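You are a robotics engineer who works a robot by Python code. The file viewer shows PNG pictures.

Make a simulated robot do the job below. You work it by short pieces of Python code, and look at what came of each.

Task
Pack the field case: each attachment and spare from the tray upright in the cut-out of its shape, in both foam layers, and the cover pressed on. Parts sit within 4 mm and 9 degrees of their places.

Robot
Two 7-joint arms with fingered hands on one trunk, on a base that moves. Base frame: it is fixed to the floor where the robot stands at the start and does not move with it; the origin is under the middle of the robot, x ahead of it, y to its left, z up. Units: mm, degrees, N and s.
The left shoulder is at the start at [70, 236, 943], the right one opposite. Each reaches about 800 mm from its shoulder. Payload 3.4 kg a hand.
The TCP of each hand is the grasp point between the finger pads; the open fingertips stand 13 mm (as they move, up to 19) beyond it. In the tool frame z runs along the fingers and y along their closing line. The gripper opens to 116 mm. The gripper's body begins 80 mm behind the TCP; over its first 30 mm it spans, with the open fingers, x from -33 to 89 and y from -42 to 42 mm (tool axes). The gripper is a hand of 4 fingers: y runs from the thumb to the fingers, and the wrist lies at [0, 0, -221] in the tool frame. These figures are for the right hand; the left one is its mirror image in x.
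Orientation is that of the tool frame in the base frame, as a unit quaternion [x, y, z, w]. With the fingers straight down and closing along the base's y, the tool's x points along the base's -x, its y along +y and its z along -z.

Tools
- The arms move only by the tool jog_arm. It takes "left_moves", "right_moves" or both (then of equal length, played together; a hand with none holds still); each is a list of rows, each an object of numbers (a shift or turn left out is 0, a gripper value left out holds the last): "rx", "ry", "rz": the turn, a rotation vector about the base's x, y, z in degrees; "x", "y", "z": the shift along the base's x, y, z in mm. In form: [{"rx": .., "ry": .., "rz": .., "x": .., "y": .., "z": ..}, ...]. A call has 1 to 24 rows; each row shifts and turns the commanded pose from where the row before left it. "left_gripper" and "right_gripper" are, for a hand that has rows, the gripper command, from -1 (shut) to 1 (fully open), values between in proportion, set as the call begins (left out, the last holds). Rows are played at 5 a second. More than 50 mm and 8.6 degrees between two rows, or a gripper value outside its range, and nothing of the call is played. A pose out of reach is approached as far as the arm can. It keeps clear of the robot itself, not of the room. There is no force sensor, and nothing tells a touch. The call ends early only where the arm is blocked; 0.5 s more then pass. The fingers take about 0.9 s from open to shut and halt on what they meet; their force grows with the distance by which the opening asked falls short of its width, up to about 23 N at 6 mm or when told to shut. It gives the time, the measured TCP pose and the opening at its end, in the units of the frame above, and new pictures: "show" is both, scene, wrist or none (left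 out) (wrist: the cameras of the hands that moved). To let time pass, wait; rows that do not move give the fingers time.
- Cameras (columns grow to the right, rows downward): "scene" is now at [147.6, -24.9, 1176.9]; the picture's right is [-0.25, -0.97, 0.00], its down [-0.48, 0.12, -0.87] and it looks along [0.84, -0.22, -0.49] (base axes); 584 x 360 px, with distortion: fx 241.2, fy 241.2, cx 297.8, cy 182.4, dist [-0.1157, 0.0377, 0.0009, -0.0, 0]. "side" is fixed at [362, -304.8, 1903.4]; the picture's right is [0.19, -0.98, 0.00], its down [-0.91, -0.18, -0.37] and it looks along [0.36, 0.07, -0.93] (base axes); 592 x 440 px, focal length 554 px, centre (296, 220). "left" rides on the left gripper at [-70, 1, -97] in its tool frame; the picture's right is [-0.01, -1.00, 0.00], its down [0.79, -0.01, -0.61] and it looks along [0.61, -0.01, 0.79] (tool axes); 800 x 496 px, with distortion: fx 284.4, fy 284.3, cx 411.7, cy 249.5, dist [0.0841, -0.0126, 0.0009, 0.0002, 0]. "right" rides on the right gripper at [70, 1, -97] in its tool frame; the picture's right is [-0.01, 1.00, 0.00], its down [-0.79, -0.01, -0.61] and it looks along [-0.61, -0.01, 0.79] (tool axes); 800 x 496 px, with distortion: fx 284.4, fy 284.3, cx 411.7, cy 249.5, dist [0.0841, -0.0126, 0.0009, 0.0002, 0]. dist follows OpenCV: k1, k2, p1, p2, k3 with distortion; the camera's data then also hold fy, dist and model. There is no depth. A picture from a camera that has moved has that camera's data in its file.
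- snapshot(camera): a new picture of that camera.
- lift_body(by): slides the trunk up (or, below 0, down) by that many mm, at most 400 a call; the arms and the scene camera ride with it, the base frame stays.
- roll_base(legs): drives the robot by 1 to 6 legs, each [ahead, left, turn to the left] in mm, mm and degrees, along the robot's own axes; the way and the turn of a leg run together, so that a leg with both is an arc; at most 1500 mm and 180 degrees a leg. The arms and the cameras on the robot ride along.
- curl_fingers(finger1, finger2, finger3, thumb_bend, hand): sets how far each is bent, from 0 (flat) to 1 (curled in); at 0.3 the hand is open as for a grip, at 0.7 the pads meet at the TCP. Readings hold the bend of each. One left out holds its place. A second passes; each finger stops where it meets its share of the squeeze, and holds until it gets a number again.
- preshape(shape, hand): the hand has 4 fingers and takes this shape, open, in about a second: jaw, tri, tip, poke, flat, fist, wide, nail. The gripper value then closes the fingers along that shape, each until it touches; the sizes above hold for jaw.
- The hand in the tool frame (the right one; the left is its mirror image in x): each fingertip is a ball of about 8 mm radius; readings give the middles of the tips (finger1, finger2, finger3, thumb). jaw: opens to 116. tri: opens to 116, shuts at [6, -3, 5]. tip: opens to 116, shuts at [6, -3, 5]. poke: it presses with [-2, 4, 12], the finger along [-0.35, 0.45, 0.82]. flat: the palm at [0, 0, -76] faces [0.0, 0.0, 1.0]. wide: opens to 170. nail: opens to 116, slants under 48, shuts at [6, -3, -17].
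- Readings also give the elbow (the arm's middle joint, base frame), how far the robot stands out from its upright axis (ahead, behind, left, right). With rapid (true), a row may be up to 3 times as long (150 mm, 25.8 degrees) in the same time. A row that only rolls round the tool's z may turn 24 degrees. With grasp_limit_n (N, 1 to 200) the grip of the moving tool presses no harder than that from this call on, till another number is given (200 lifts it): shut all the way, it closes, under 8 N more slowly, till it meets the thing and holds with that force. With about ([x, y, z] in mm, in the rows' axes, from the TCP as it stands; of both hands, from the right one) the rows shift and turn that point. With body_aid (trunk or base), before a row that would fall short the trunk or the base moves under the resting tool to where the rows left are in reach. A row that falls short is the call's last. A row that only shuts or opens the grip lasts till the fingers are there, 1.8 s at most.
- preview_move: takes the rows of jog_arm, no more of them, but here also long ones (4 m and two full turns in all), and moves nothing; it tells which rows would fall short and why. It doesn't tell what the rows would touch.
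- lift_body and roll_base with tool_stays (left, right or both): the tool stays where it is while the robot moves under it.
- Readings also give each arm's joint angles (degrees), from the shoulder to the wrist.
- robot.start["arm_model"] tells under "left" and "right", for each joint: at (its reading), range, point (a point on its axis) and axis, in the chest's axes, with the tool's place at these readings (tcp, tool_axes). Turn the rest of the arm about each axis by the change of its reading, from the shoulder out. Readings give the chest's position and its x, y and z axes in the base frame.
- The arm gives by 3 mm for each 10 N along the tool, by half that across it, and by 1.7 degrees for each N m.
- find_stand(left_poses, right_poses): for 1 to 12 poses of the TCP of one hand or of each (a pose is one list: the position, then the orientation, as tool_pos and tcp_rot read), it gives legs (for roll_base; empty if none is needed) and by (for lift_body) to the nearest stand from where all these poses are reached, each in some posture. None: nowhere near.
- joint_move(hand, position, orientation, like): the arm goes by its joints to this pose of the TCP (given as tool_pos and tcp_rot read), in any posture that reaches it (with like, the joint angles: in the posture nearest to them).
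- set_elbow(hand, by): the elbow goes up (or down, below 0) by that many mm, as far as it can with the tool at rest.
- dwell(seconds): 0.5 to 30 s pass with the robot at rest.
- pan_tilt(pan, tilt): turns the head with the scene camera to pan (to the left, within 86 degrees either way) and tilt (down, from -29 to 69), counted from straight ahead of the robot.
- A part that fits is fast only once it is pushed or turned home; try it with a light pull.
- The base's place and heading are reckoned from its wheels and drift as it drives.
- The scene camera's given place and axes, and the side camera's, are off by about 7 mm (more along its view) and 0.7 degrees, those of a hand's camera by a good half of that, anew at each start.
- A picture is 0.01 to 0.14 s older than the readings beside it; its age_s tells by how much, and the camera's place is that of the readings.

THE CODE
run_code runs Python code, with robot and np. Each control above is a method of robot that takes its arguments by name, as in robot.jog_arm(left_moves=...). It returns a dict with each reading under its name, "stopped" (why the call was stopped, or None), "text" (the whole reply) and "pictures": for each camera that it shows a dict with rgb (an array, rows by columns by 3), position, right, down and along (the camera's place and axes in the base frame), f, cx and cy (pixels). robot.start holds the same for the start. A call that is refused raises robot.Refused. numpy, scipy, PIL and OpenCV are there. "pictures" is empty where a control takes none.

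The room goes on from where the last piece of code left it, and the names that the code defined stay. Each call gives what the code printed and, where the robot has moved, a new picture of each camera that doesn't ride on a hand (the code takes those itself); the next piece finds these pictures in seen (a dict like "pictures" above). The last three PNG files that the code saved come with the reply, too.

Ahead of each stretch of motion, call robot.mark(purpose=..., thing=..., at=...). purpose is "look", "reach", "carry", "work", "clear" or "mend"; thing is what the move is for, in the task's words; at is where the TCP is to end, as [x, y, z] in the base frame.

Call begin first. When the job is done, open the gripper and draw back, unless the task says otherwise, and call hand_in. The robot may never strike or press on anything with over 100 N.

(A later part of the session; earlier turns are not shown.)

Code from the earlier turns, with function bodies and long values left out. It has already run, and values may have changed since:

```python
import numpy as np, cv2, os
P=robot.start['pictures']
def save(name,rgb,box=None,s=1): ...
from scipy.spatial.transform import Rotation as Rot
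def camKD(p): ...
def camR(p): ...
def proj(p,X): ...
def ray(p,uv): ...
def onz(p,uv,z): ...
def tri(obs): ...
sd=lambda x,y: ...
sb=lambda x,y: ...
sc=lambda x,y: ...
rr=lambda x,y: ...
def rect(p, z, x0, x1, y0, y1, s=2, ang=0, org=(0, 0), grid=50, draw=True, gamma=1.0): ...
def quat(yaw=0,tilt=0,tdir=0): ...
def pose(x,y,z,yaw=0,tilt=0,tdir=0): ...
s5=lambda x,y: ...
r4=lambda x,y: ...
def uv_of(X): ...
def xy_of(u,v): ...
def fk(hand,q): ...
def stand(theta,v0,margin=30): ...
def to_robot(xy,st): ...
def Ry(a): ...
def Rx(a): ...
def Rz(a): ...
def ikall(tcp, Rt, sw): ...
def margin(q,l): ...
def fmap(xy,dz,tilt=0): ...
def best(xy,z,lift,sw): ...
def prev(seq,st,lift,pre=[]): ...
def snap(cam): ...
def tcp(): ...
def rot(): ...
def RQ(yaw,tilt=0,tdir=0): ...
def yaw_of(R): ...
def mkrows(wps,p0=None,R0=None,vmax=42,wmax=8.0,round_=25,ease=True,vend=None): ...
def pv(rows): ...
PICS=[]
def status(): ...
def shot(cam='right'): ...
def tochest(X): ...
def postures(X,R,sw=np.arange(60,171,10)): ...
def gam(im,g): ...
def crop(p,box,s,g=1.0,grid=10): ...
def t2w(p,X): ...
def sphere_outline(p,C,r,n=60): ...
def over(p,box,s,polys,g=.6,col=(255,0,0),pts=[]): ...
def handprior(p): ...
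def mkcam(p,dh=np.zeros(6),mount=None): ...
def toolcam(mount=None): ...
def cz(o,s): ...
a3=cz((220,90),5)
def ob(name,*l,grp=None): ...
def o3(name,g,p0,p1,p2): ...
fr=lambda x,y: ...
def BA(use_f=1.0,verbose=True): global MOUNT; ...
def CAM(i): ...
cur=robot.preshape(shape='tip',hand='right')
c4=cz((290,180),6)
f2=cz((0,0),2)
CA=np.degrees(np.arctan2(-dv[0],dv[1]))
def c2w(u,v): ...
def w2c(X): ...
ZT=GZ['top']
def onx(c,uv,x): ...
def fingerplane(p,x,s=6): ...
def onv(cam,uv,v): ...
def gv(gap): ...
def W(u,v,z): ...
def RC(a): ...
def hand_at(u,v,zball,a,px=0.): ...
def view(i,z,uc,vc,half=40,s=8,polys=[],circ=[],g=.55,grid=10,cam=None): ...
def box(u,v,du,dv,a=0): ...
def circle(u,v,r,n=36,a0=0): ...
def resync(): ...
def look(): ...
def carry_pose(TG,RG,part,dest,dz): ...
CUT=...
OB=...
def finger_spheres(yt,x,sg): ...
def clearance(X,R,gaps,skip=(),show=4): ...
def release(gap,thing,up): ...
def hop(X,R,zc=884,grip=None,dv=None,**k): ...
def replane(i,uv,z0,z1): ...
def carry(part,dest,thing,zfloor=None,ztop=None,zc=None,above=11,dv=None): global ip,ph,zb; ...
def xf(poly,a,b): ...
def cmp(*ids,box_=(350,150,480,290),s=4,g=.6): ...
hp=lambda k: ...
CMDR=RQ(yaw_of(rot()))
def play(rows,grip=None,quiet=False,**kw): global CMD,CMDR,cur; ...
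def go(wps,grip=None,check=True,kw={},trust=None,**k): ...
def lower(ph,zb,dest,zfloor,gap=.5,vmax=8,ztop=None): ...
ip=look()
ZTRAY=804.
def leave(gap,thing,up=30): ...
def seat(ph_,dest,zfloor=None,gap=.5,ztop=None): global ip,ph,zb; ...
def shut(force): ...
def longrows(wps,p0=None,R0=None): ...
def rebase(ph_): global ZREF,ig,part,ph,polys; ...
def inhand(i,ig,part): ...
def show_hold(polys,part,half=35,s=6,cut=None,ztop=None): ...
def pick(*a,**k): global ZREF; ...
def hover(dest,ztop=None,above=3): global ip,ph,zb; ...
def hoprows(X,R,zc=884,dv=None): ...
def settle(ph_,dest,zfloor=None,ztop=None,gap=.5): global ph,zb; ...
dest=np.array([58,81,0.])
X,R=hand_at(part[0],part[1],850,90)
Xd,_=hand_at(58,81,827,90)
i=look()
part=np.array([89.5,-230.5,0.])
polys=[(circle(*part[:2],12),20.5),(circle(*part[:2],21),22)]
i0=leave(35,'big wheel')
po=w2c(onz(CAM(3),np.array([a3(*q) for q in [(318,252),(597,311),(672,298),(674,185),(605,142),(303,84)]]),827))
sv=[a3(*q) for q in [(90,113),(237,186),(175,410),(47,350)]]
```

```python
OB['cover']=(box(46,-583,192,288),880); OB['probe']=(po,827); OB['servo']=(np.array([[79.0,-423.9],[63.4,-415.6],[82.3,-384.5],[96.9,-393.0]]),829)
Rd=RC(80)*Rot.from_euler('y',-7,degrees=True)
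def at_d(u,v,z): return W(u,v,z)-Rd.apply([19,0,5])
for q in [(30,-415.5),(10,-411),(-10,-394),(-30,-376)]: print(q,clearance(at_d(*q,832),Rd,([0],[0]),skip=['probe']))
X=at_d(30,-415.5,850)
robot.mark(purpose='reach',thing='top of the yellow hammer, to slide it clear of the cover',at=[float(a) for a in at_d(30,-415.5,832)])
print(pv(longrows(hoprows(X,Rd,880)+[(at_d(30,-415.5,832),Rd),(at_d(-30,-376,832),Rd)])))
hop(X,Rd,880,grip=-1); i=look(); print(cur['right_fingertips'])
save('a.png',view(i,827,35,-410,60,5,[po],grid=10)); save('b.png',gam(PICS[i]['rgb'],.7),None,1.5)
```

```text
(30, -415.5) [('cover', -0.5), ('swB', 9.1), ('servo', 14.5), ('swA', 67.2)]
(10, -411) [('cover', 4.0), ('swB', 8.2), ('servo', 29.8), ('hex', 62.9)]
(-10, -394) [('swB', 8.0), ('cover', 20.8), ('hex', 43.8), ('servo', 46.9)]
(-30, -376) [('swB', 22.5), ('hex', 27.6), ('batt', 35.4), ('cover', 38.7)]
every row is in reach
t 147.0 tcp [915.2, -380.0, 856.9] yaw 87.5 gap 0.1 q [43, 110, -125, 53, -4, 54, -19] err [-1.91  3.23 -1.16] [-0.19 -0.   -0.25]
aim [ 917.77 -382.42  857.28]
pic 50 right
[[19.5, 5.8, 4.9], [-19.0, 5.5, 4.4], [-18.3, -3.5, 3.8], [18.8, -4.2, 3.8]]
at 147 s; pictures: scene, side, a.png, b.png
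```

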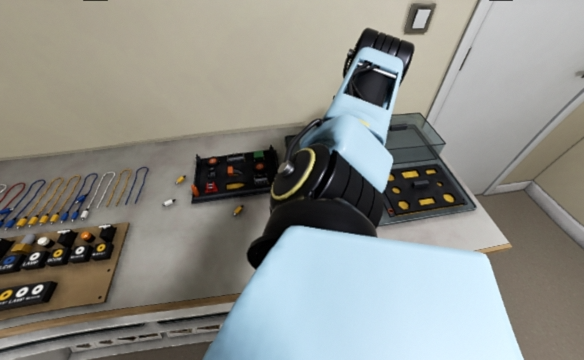

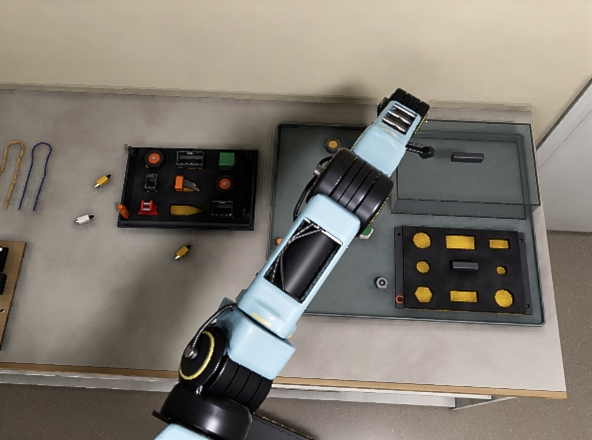

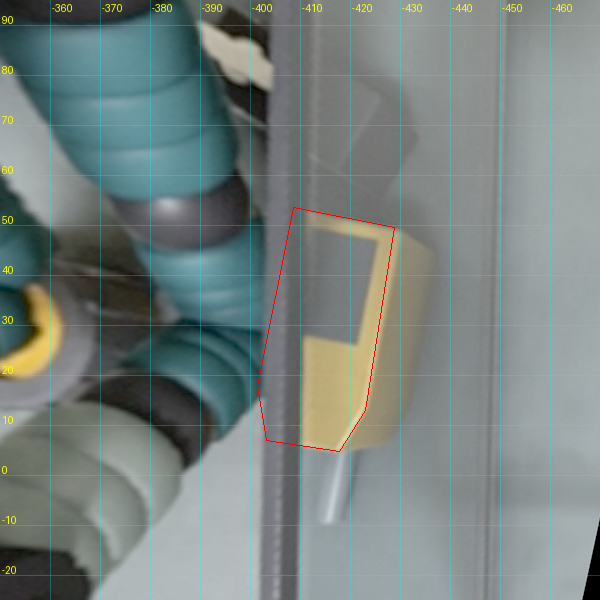

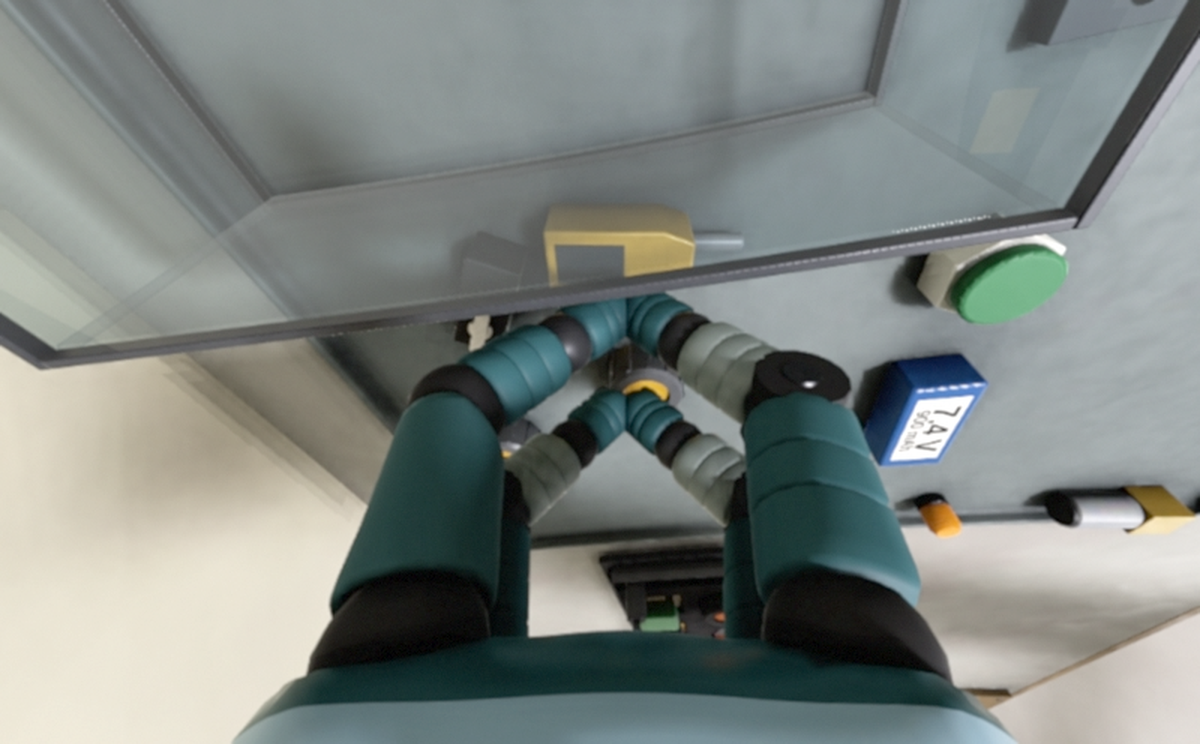

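```python
Rd=RC(88)*Rot.from_euler('y',-5,degrees=True)
for q in [(30,-414.5),(10,-411),(-10,-394),(-30,-376)]: print(q,clearance(at_d(*q,832),Rd,([-4],[-4]),skip=['probe'],show=2))
robot.mark(purpose='work',thing='slide the yellow hammer clear of the cover',at=[float(a) for a in at_d(-30,-376,832)])
go([(at_d(30,-414.5,840),Rd),(at_d(30,-414.5,832),Rd)],vmax=8,round_=2); print(cur['right_fingertips'])
go([(at_d(10,-410.5,832),Rd)],vmax=8,trust=0.); print(cur['right_fingertips'])
i=look()
save('a.png',view(i,827,25,-410,60,5,[po,po+[-20,4]],grid=10))
```

```text
(30, -414.5) [('cover', 7.2), ('swB', 7.9)]
(10, -411) [('swB', 7.5), ('cover', 10.6)]
(-10, -394) [('swB', 11.7), ('cover', 27.4)]
(-30, -376) [('swB', 26.9), ('hex', 28.4)]
t 148.4 tcp [914.4, -384.1, 842.1] yaw 95.8 gap 0.1 q [46, 107, -129, 50, -4, 54, -27] err [-1.44 -0.26  2.1 ] [ 0.04 -0.09  0.03]
[[19.5, 5.8, 4.9], [-19.0, 5.5, 4.4], [-18.3, -3.5, 3.8], [18.8, -4.2, 3.8]]
t 149.8 tcp [894.9, -381.4, 841.9] yaw 95.9 gap 0.1 q [42, 112, -123, 61, -8, 48, -26] err [ 0.25 -0.59  2.77] [-0.19 -0.51  0.17]
[[19.5, 5.8, 4.9], [-19.0, 5.5, 4.4], [-18.3, -3.5, 3.8], [18.8, -4.2, 3.8]]
pic 51 right
at 150 s; pictures: scene, side, a.png
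```

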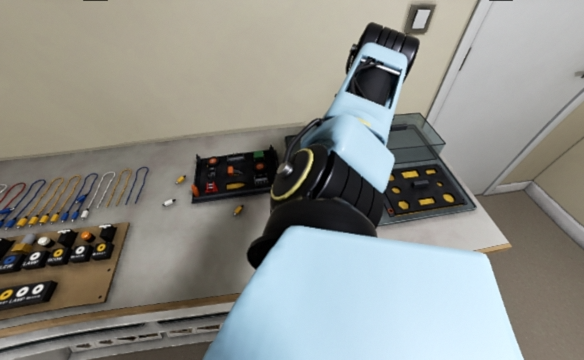

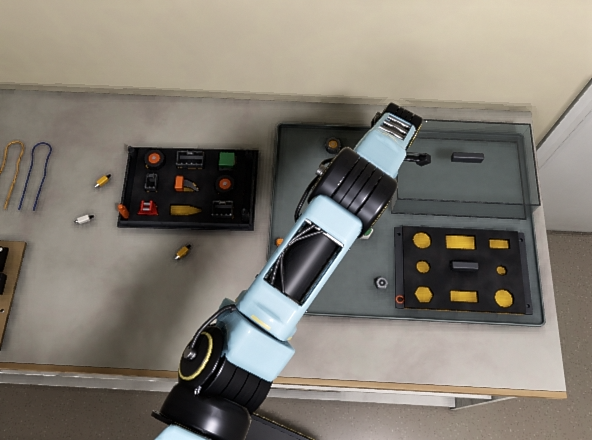

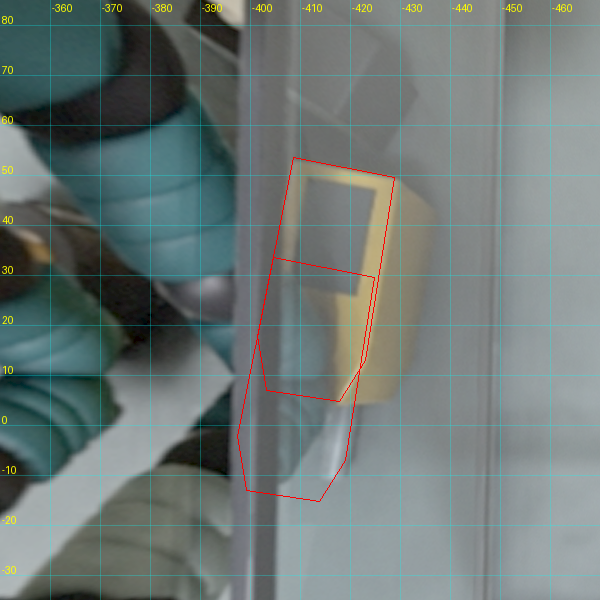

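```python
robot.mark(purpose='mend',thing='slide the yellow hammer clear of the cover, pressing deeper',at=[float(a) for a in at_d(-30,-376,832)])
def tipsw(): 
    X=tcp()+rot().apply(np.array(cur['right_fingertips'])); return np.c_[w2c(X),X[:,2]].round(1).tolist()
go([(at_d(20,-412.5,838),Rd),(at_d(30,-414.5,837),Rd),(at_d(30,-414.5,829),Rd)],vmax=10,round_=3,trust=0.7); print(tipsw())
d=at_d(12,-411,829)-at_d(30,-414.5,829)
play([dict(x=float(d[0]*f),y=float(d[1]*f)) for f in (.25,.4,.35)]); print(tipsw())
i=look()
save('a.png',view(i,827,25,-410,60,5,[po,po+[-18,3.5]],grid=10))
```

```text
t 151.0 tcp [914.7, -380.5, 841.4] yaw 95.8 gap 0.1 q [46, 106, -129, 50, -4, 53, -26] err [-0.15  0.35  7.48] [-0.19 -0.34  0.02]
[[23.0, -413.5, 834.6], [25.6, -375.7, 838.6], [34.5, -376.8, 839.2], [33.5, -414.3, 836.5]]
t 152.2 tcp [898.9, -378.8, 835.0] yaw 95.8 gap 0.1 q [42, 110, -124, 59, -6, 48, -26] err [2.35 1.01 1.08] [-0.05 -0.01  0.11]
[[8.4, -408.7, 828.0], [10.1, -371.9, 832.3], [19.1, -373.0, 832.8], [17.9, -410.1, 829.4]]
pic 52 right
at 152 s; pictures: scene, side, a.png
```

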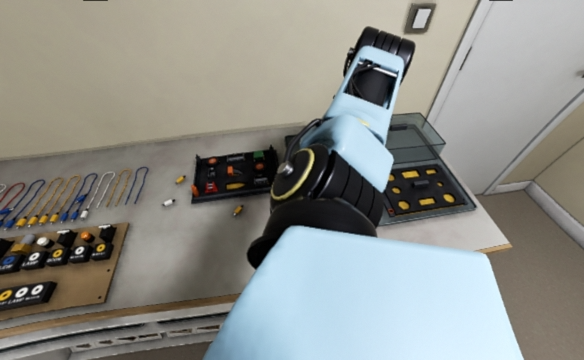

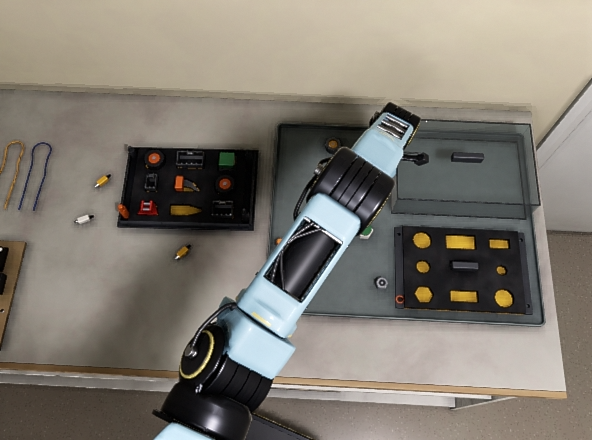

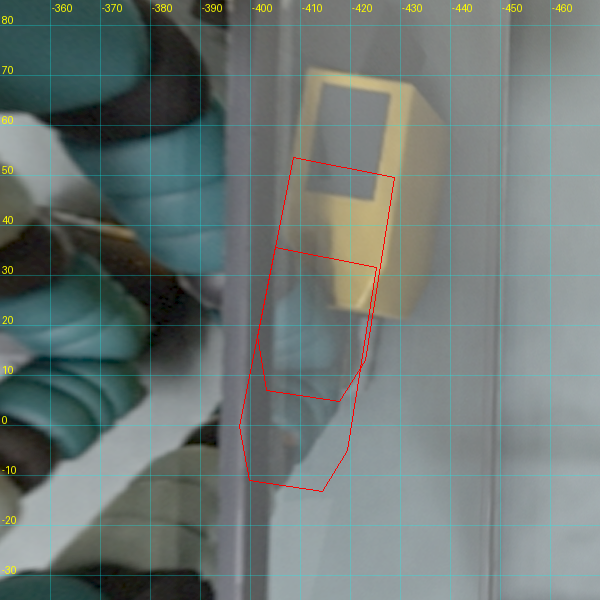

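```python
Rv=RC(84)
X,_=hand_at(47,-417,848,84,19)
robot.mark(purpose='mend',thing='yellow hammer, to grip it lengthwise instead',at=[float(a) for a in X-[0,0,17]])
t=tcp()
go([(t+Rz(CA)@[-2,1,20],Rd),(X,Rv)],vmax=14,round_=5,trust=0.)
play([dict(x=0.)],grip=gv(56)); i=look(); print(tipsw())
save('a.png',view(i,827,60,-410,65,6,[po+[18.5,-3.4]],grid=10)); save('b.png',gam(PICS[i]['rgb'],.7),None,1.5)
```

```text
t 154.0 tcp [934.2, -379.0, 853.0] yaw 91.5 gap 0.1 q [36, 105, -120, 48, -9, 54, -17] err [0.83 2.58 0.19] [ 0.24 -0.08 -0.27]
t 155.2 tcp [934.2, -379.1, 853.1] yaw 91.5 gap 55.4 q [36, 105, -120, 48, -9, 54, -17] err [0.83 2.48 0.29] [ 0.24 -0.08 -0.27]
pic 53 right
[[11.6, -411.6, 848.0], [16.9, -373.3, 848.9], [87.7, -381.2, 848.8], [84.0, -419.9, 848.2]]
at 155 s; pictures: scene, side, a.png, b.png
```

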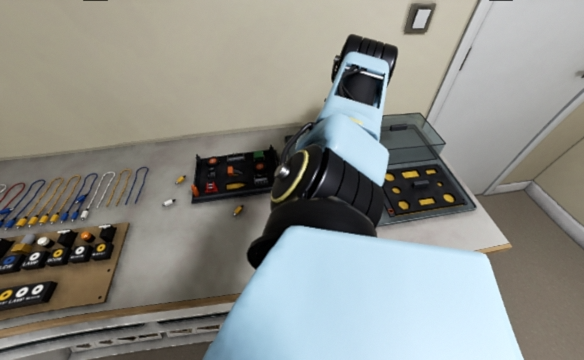

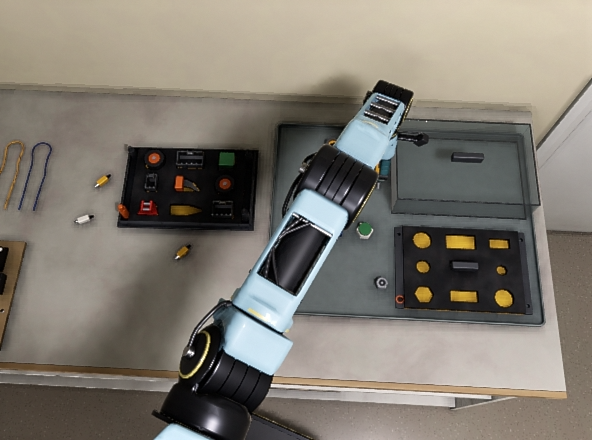

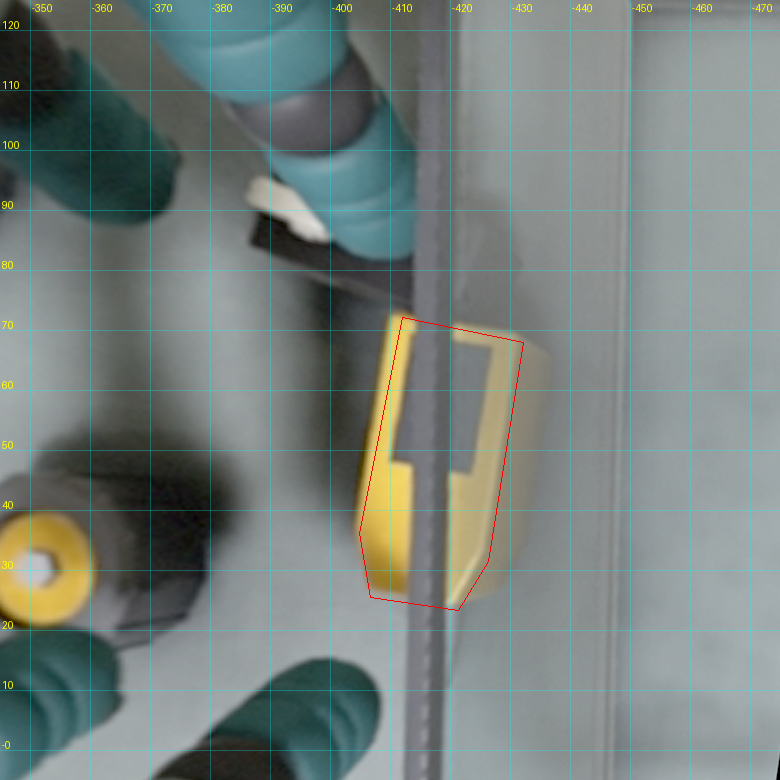

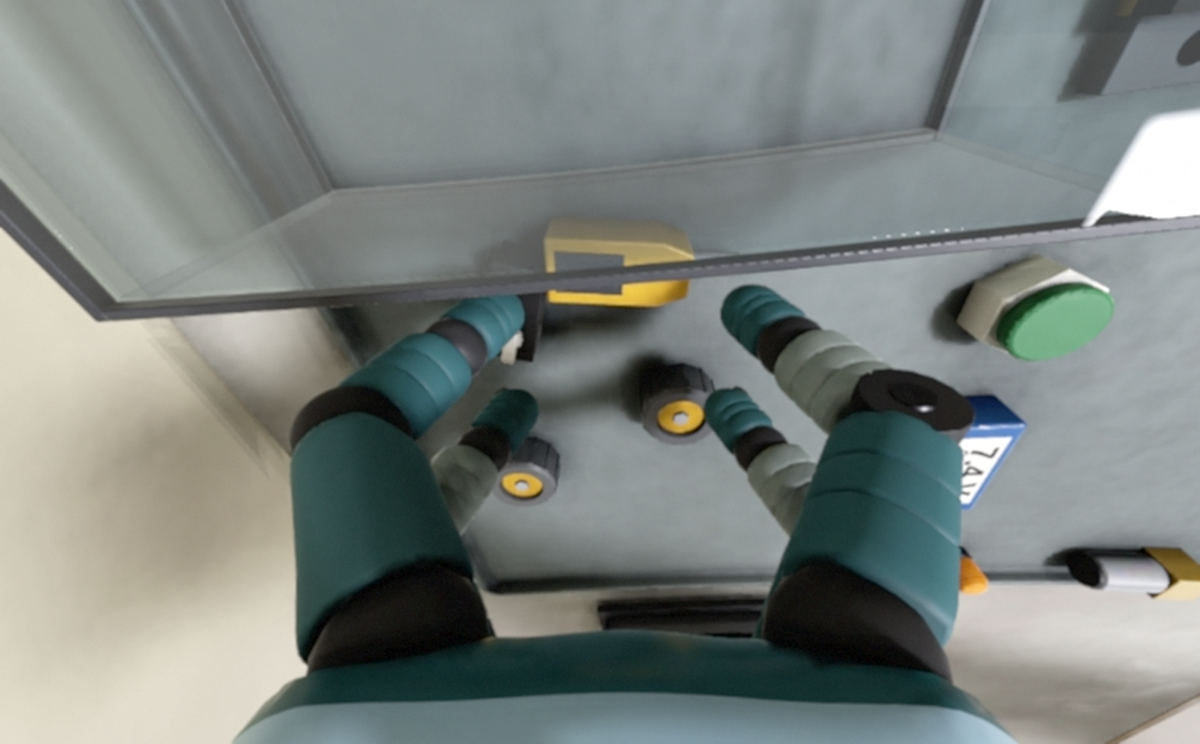

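```python
OB['servo']=(np.array([[89,-424],[72,-417],[84,-385],[100,-391.]]),823); OB['horn']=(np.array([[87,-409],[82,-407],[91,-386],[96,-388.]]),829)
ax=np.array([np.cos(np.radians(171)),np.sin(np.radians(171))]); c0=np.array([47.8,-417.6])
P_=[hand_at(*(c0+ax*s),z,83,19) for s,z in [(0,840),(0,831.8),(19,831.5),(23,823.5)]]
for X,R in P_: print(clearance(X,R,([52],[52,20,0]),skip=['probe'],show=3))
robot.mark(purpose='work',thing='draw the yellow hammer clear of the servo',at=[float(a) for a in P_[-1][0]])
go(P_[:2],grip=gv(52),vmax=8,round_=1); print(tipsw())
```

```text
[('horn', 4.2), ('cover', 5.2), ('servo', 9.0)]
[('horn', -2.1), ('servo', 0.8), ('cover', 4.1)]
[('servo', 4.7), ('swB', 5.1), ('cover', 7.0)]
[('swB', 2.8), ('servo', 4.6), ('cover', 7.4)]
t 156.4 tcp [934.1, -381.6, 836.8] yaw 91.0 gap 51.1 q [39, 101, -127, 44, -3, 54, -19] err [-0.04  1.74  0.45] [ 0.16 -0.16  0.24]
[[12.6, -413.7, 831.1], [18.9, -375.8, 832.5], [85.6, -384.5, 832.9], [81.1, -421.9, 831.8]]
at 156 s; pictures: scene, side
```

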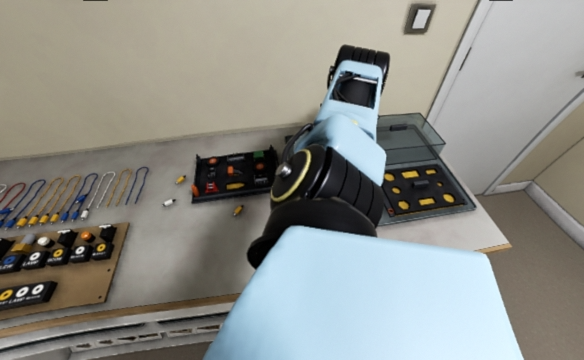

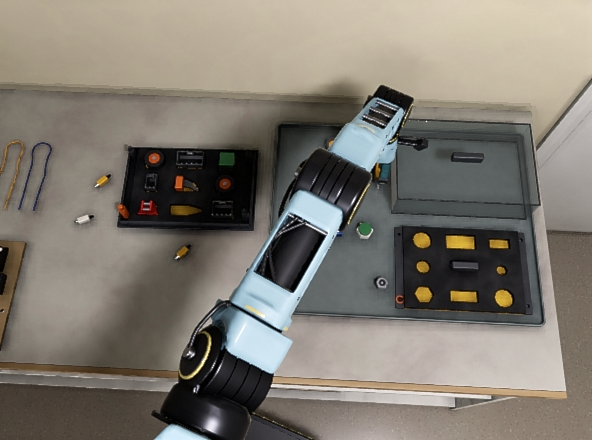

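```python
go([hand_at(*(c0+ax*21),830.8,83,19)],vmax=8,trust=.7); i=look(); print(tipsw())
save('a.png',view(i,827,45,-410,60,6,[po+[18.5,-3.4],po+[18.5,-3.4]+ax*17],grid=10))
```

```text
t 157.8 tcp [914.8, -383.0, 835.7] yaw 90.8 gap 51.9 q [36, 107, -120, 56, -9, 48, -17] err [ 1.01 -0.69  0.3 ] [-0.08 -0.57  0.08]
pic 54 right
[[-6.7, -412.1, 829.9], [-0.3, -374.3, 831.1], [67.8, -382.8, 831.2], [61.4, -420.4, 832.6]]
at 158 s; pictures: scene, side, a.png
```

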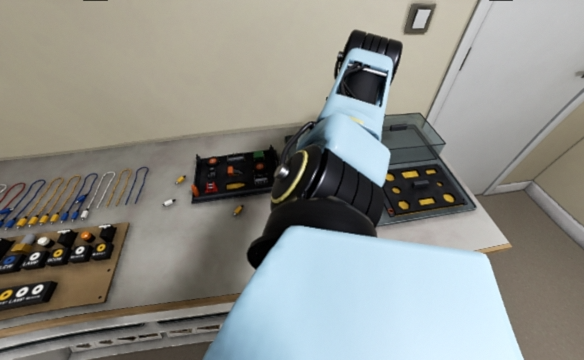

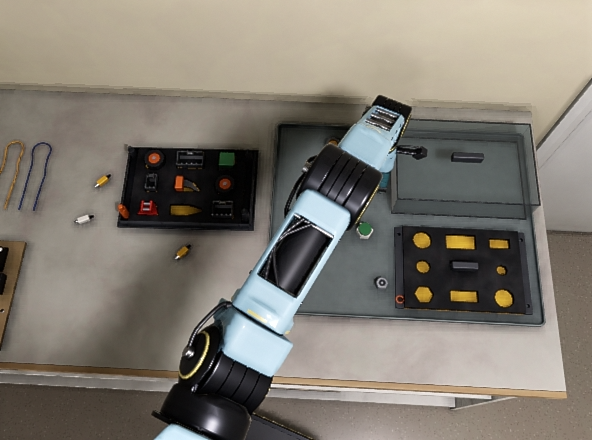

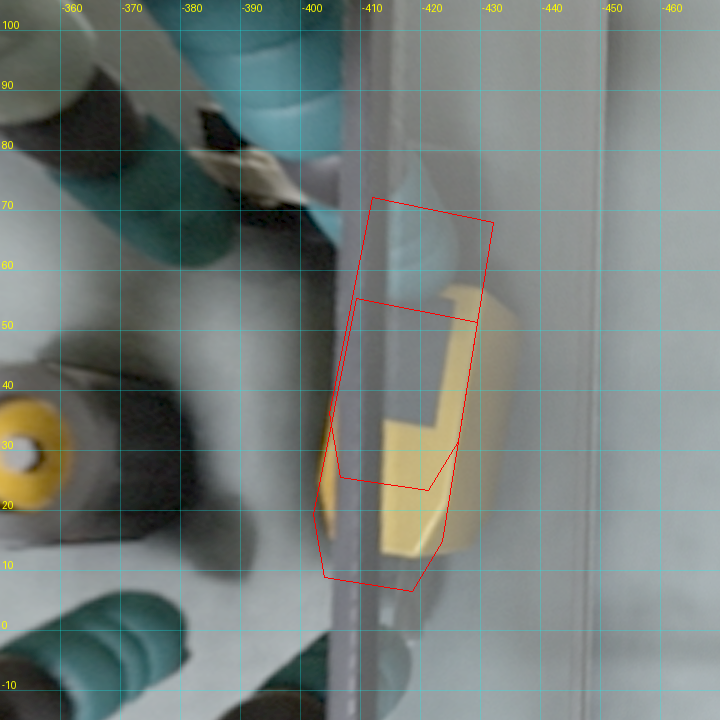

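```python
save('a.png',crop(PICS[54],(290,120,520,340),6,.55))
save('b.png',np.hstack([crop(seen['side'],(350,135,410,205),10,.7),crop(P['side'],(350,135,410,205),10,.7)]))
```

```text
at 158 s; pictures: a.png, b.png
```

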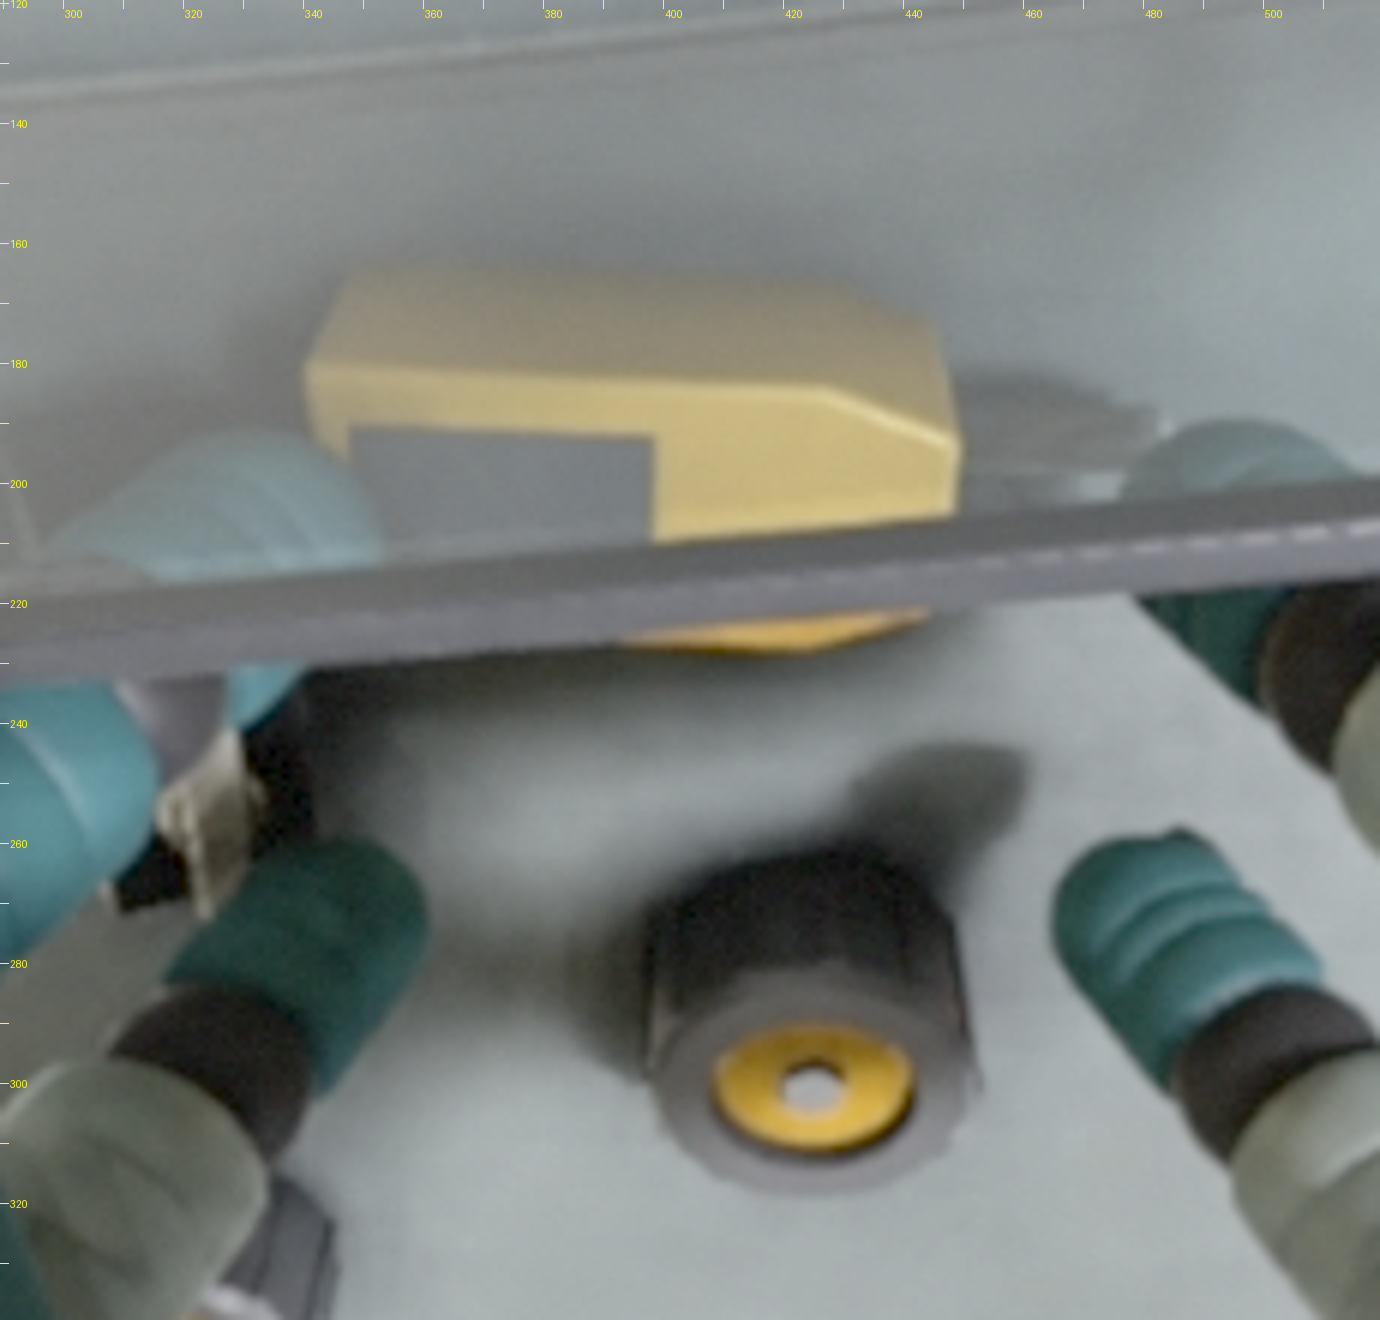

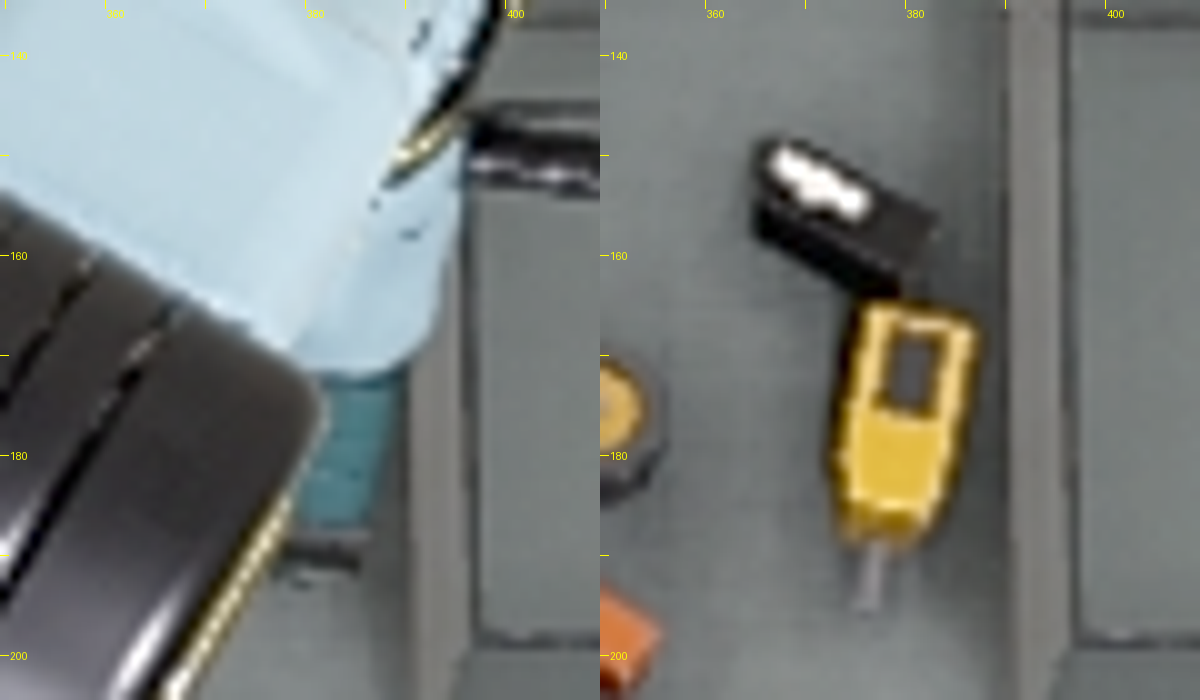

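```python
X,R=hand_at(73,-394,850,72,19)
robot.mark(purpose='reach',thing='servo, which blocks the hammer',at=[float(a) for a in X-[0,0,31]])
t=tcp()
go([(t+[0,0,16],CMDR),(X,R)],vmax=16,round_=5,trust=0.,grip=gv(40)); i=look(); print(tipsw())
save('a.png',np.hstack([view(i,824,62,-402,45,7,[],grid=10,g=.45),crop(PICS[i],(340,130,480,270),4.5,.45)]))
```

```text
t 159.8 tcp [961.7, -354.3, 855.9] yaw 79.8 gap 39.2 q [33, 96, -119, 34, -4, 61, -4] err [1.42 1.13 1.2 ] [-0.01 -0.16  0.04]
pic 55 right
[[47.8, -386.3, 850.2], [59.8, -349.5, 852.1], [112.9, -367.6, 851.7], [101.1, -402.9, 851.4]]
at 160 s; pictures: scene, side, a.png
```

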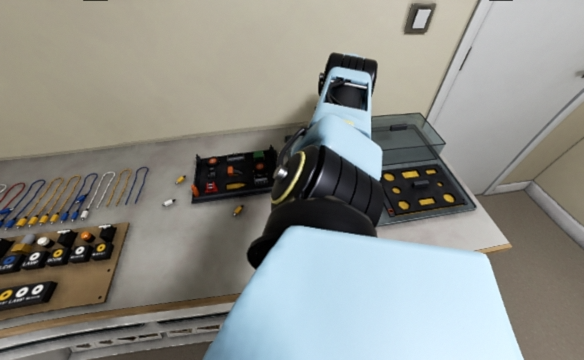

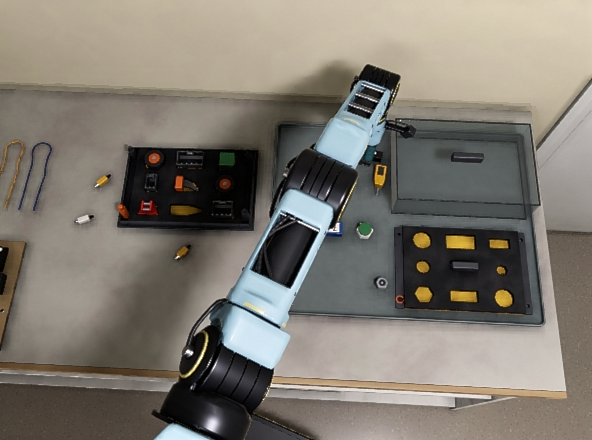

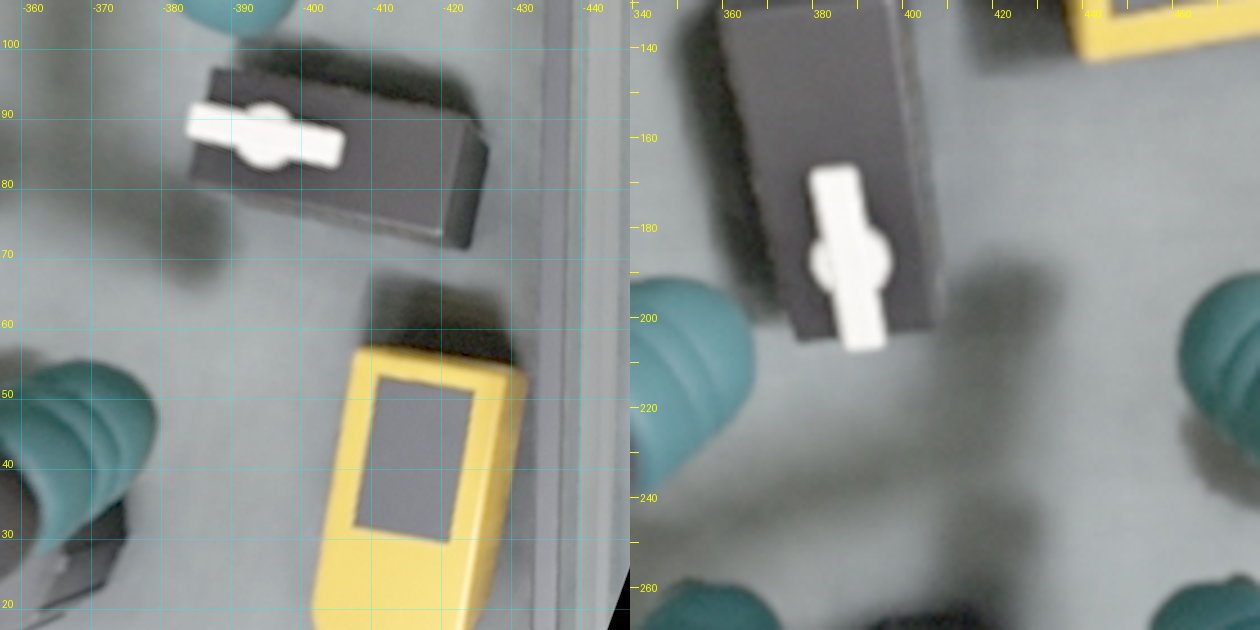

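```python
OB['servo']=(np.array([[90.5,-423.8],[73.5,-420],[81.7,-384.5],[97,-387.5]]),824); OB['horn']=(np.array([[88.5,-406],[83,-405],[88,-386],[92.5,-387.]]),829)
part=np.array([33,-415.,171]); p0_=np.array([28.7,-414.7,170.]); pr_=xf(po,p0_,part)
print(w2c(onz(CAM(55),np.array([cz((340,130),4.5)(1083-630,61)]),827)),pr_[0])
off=ax*1.3
X,R=hand_at(part[0]+off[0],part[1]+off[1],823.7,82,19); print(clearance(X,R,([52],[52,20,0]),skip=['probe']))
dest=np.array([-58.6,10.1,270]); print(clearance(*hand_at(dest[0],dest[1],831.8,181,19),([54],[54,0])))
robot.mark(purpose='reach',thing='yellow hammer',at=[float(a) for a in X])
go([(X+[0,0,22],R),(X+[0,0,11],R)],grip=gv(52),vmax=14,round_=4); print(tipsw())
go([(X,R)],vmax=6); print(tipsw()); i=look()
save('a.png',view(i,827,40,-410,50,6,[pr_],grid=10))
```

```text
[[  57.11 -408.93]] [  57.78 -408.52]
[('servo', -0.3), ('swB', 2.6), ('cover', 5.8), ('horn', 7.0)]
[('red', 14.4), ('wideb', 22.1), ('smallb', 39.9), ('hook', 41.3)]
t 161.4 tcp [919.4, -380.0, 838.6] yaw 89.4 gap 51.7 q [41, 107, -122, 54, -13, 50, -13] err [ 1.17  1.28 -0.49] [ 0.16 -0.16 -0.3 ]
[[-0.9, -409.0, 834.0], [4.2, -372.5, 834.8], [71.9, -381.6, 834.4], [65.5, -418.9, 833.6]]
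t 162.4 tcp [917.8, -381.1, 829.5] yaw 89.4 gap 51.7 q [43, 105, -125, 52, -11, 49, -14] err [-0.02  0.79  0.53] [ 0.16 -0.16 -0.3 ]
[[-2.7, -409.9, 824.9], [2.5, -373.4, 825.7], [70.2, -382.5, 825.3], [63.7, -419.7, 824.5]]
pic 56 right
at 162 s; pictures: scene, side, a.png
```

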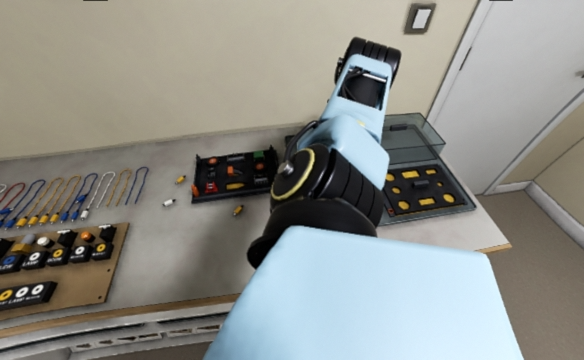

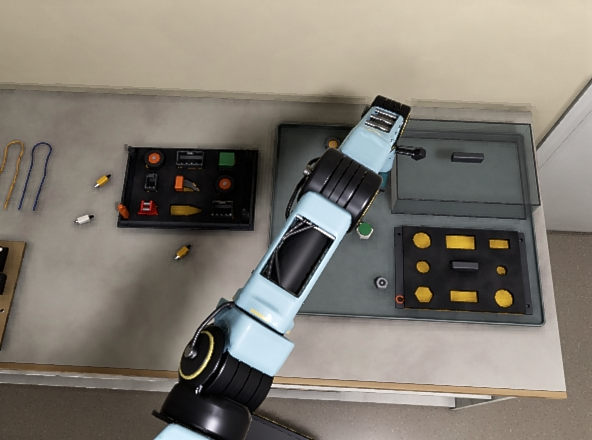

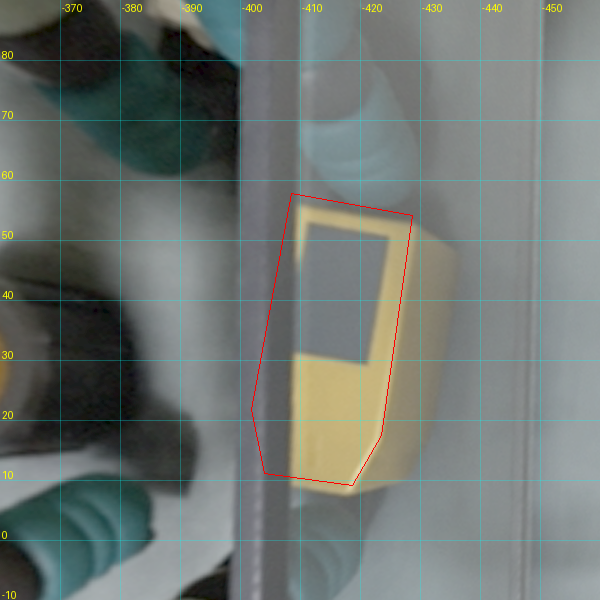

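```python
play([dict(z=-1.5)],quiet=True); shut(20); ig=look(); TG=tcp().copy(); RG=rot(); ZREF=ZTRAY; print(tipsw())
part=np.array([30.8,-414.7,171]); polys=[(xf(po,p0_,part),23)]; del OB['probe']
carry(part,dest,'yellow hammer to the pointed cut-out')
show_hold(polys,part,half=40,s=5.5); save('b.png',cmp(ig,ip,box_=(330,140,500,290),s=4))
```

```text
163.7 39.5 [ 30.8  22.6 -22.3 -30. ]
164.5 31.7 [ 30.8  10.9 -10.9 -30. ]
165.3 27.7 [ 29.    4.4  -4.9 -26.7]
165.7 27.7 [ 29.    4.4  -4.9 -26.7]
pic 57 right
[[2.6, -410.7, 823.6], [32.5, -376.4, 825.1], [41.6, -378.4, 825.8], [57.6, -419.5, 824.1]]
t 169.5 tcp [755.1, 6.2, 854.0] yaw -171.9 gap 27.7 q [-5, 103, -28, 101, -81, 55, -16] err [ 1.45 -0.01  0.95] [-0.03  0.34 -0.27]
aim [753.55   6.94 853.7 ]
pic 58 right
part now [-57.77   8.5  269.75] 829.3973338390898
at 169 s; pictures: scene, side, a.png, b.png
```

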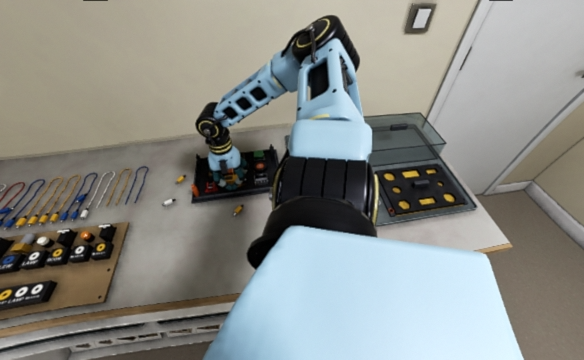

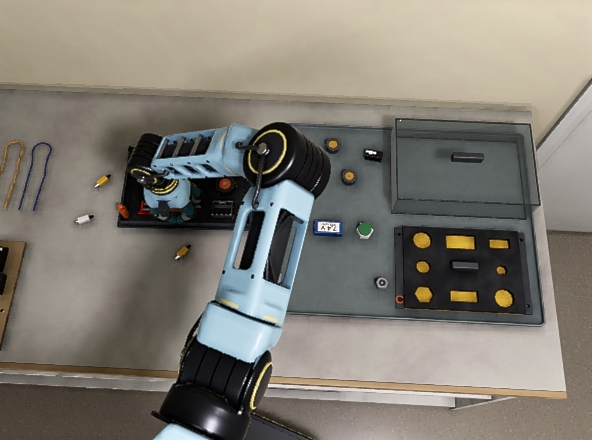

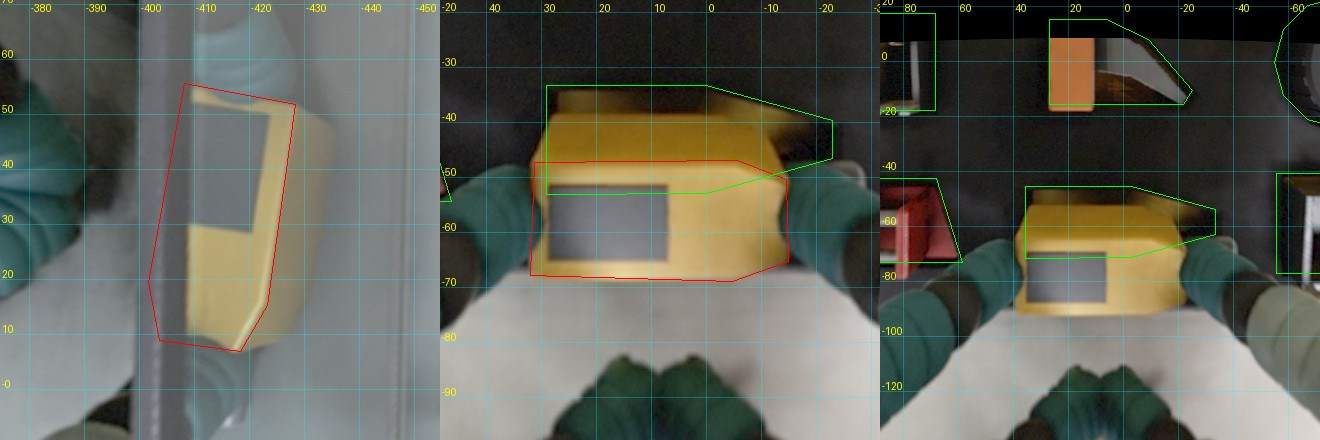

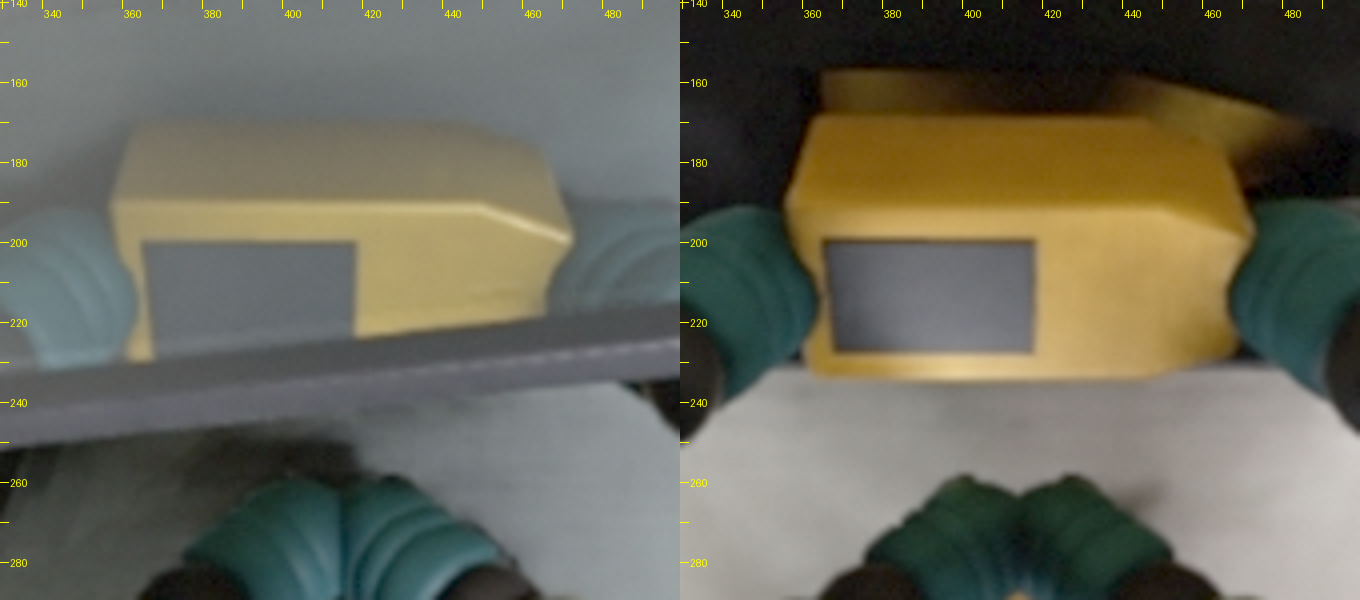

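```python
settle([-57.5,8.4,269.8],dest)
i0=leave(54,'yellow hammer',up=45); OB['probe']=(box(-58.6,10,21,47),835)
save('a.png',gam(PICS[i0]['rgb'],.6),None,2)
save('b.png',view(i0,835.1,-58.6,0,45,6,[(CUT['probe'],ZT,(0,255,0)),xf(po,p0_,dest)]))
```

```text
t 170.0 tcp [755.9, 8.3, 846.6] yaw -171.9 gap 27.7 q [-6, 101, -27, 100, -83, 56, -16] err [3.09 1.21 1.15] [-0.03  0.34 -0.47]
pic 59 right
part now [-56.17   9.95 269.79] 821.646357516271
t 170.8 tcp [753.4, 8.0, 836.4] yaw -171.3 gap 27.6 q [-7, 99, -26, 99, -85, 56, -16] err [1.99 1.25 0.13] [-0.04  0.46 -0.1 ]
aim [753.82   7.09 836.99]
pic 60 right
seat err [-0.67  0.42 -0.42]
seated [-58.78  10.67 270.33] 812.0851328444952
t 172.0 tcp [753.2, 8.5, 836.4] yaw -171.3 gap 54.0 q [-7, 99, -26, 99, -85, 56, -16] err [1.79 1.75 0.13] [ 0.09  0.35 -0.1 ]
t 173.0 tcp [753.5, 7.5, 881.3] yaw -171.3 gap 53.5 q [-2, 108, -30, 103, -77, 56, -17] err [1.35 1.28 0.43] [ 0.22  0.13 -0.1 ]
pic 61 right
at 173 s; pictures: scene, side, a.png, b.png
```

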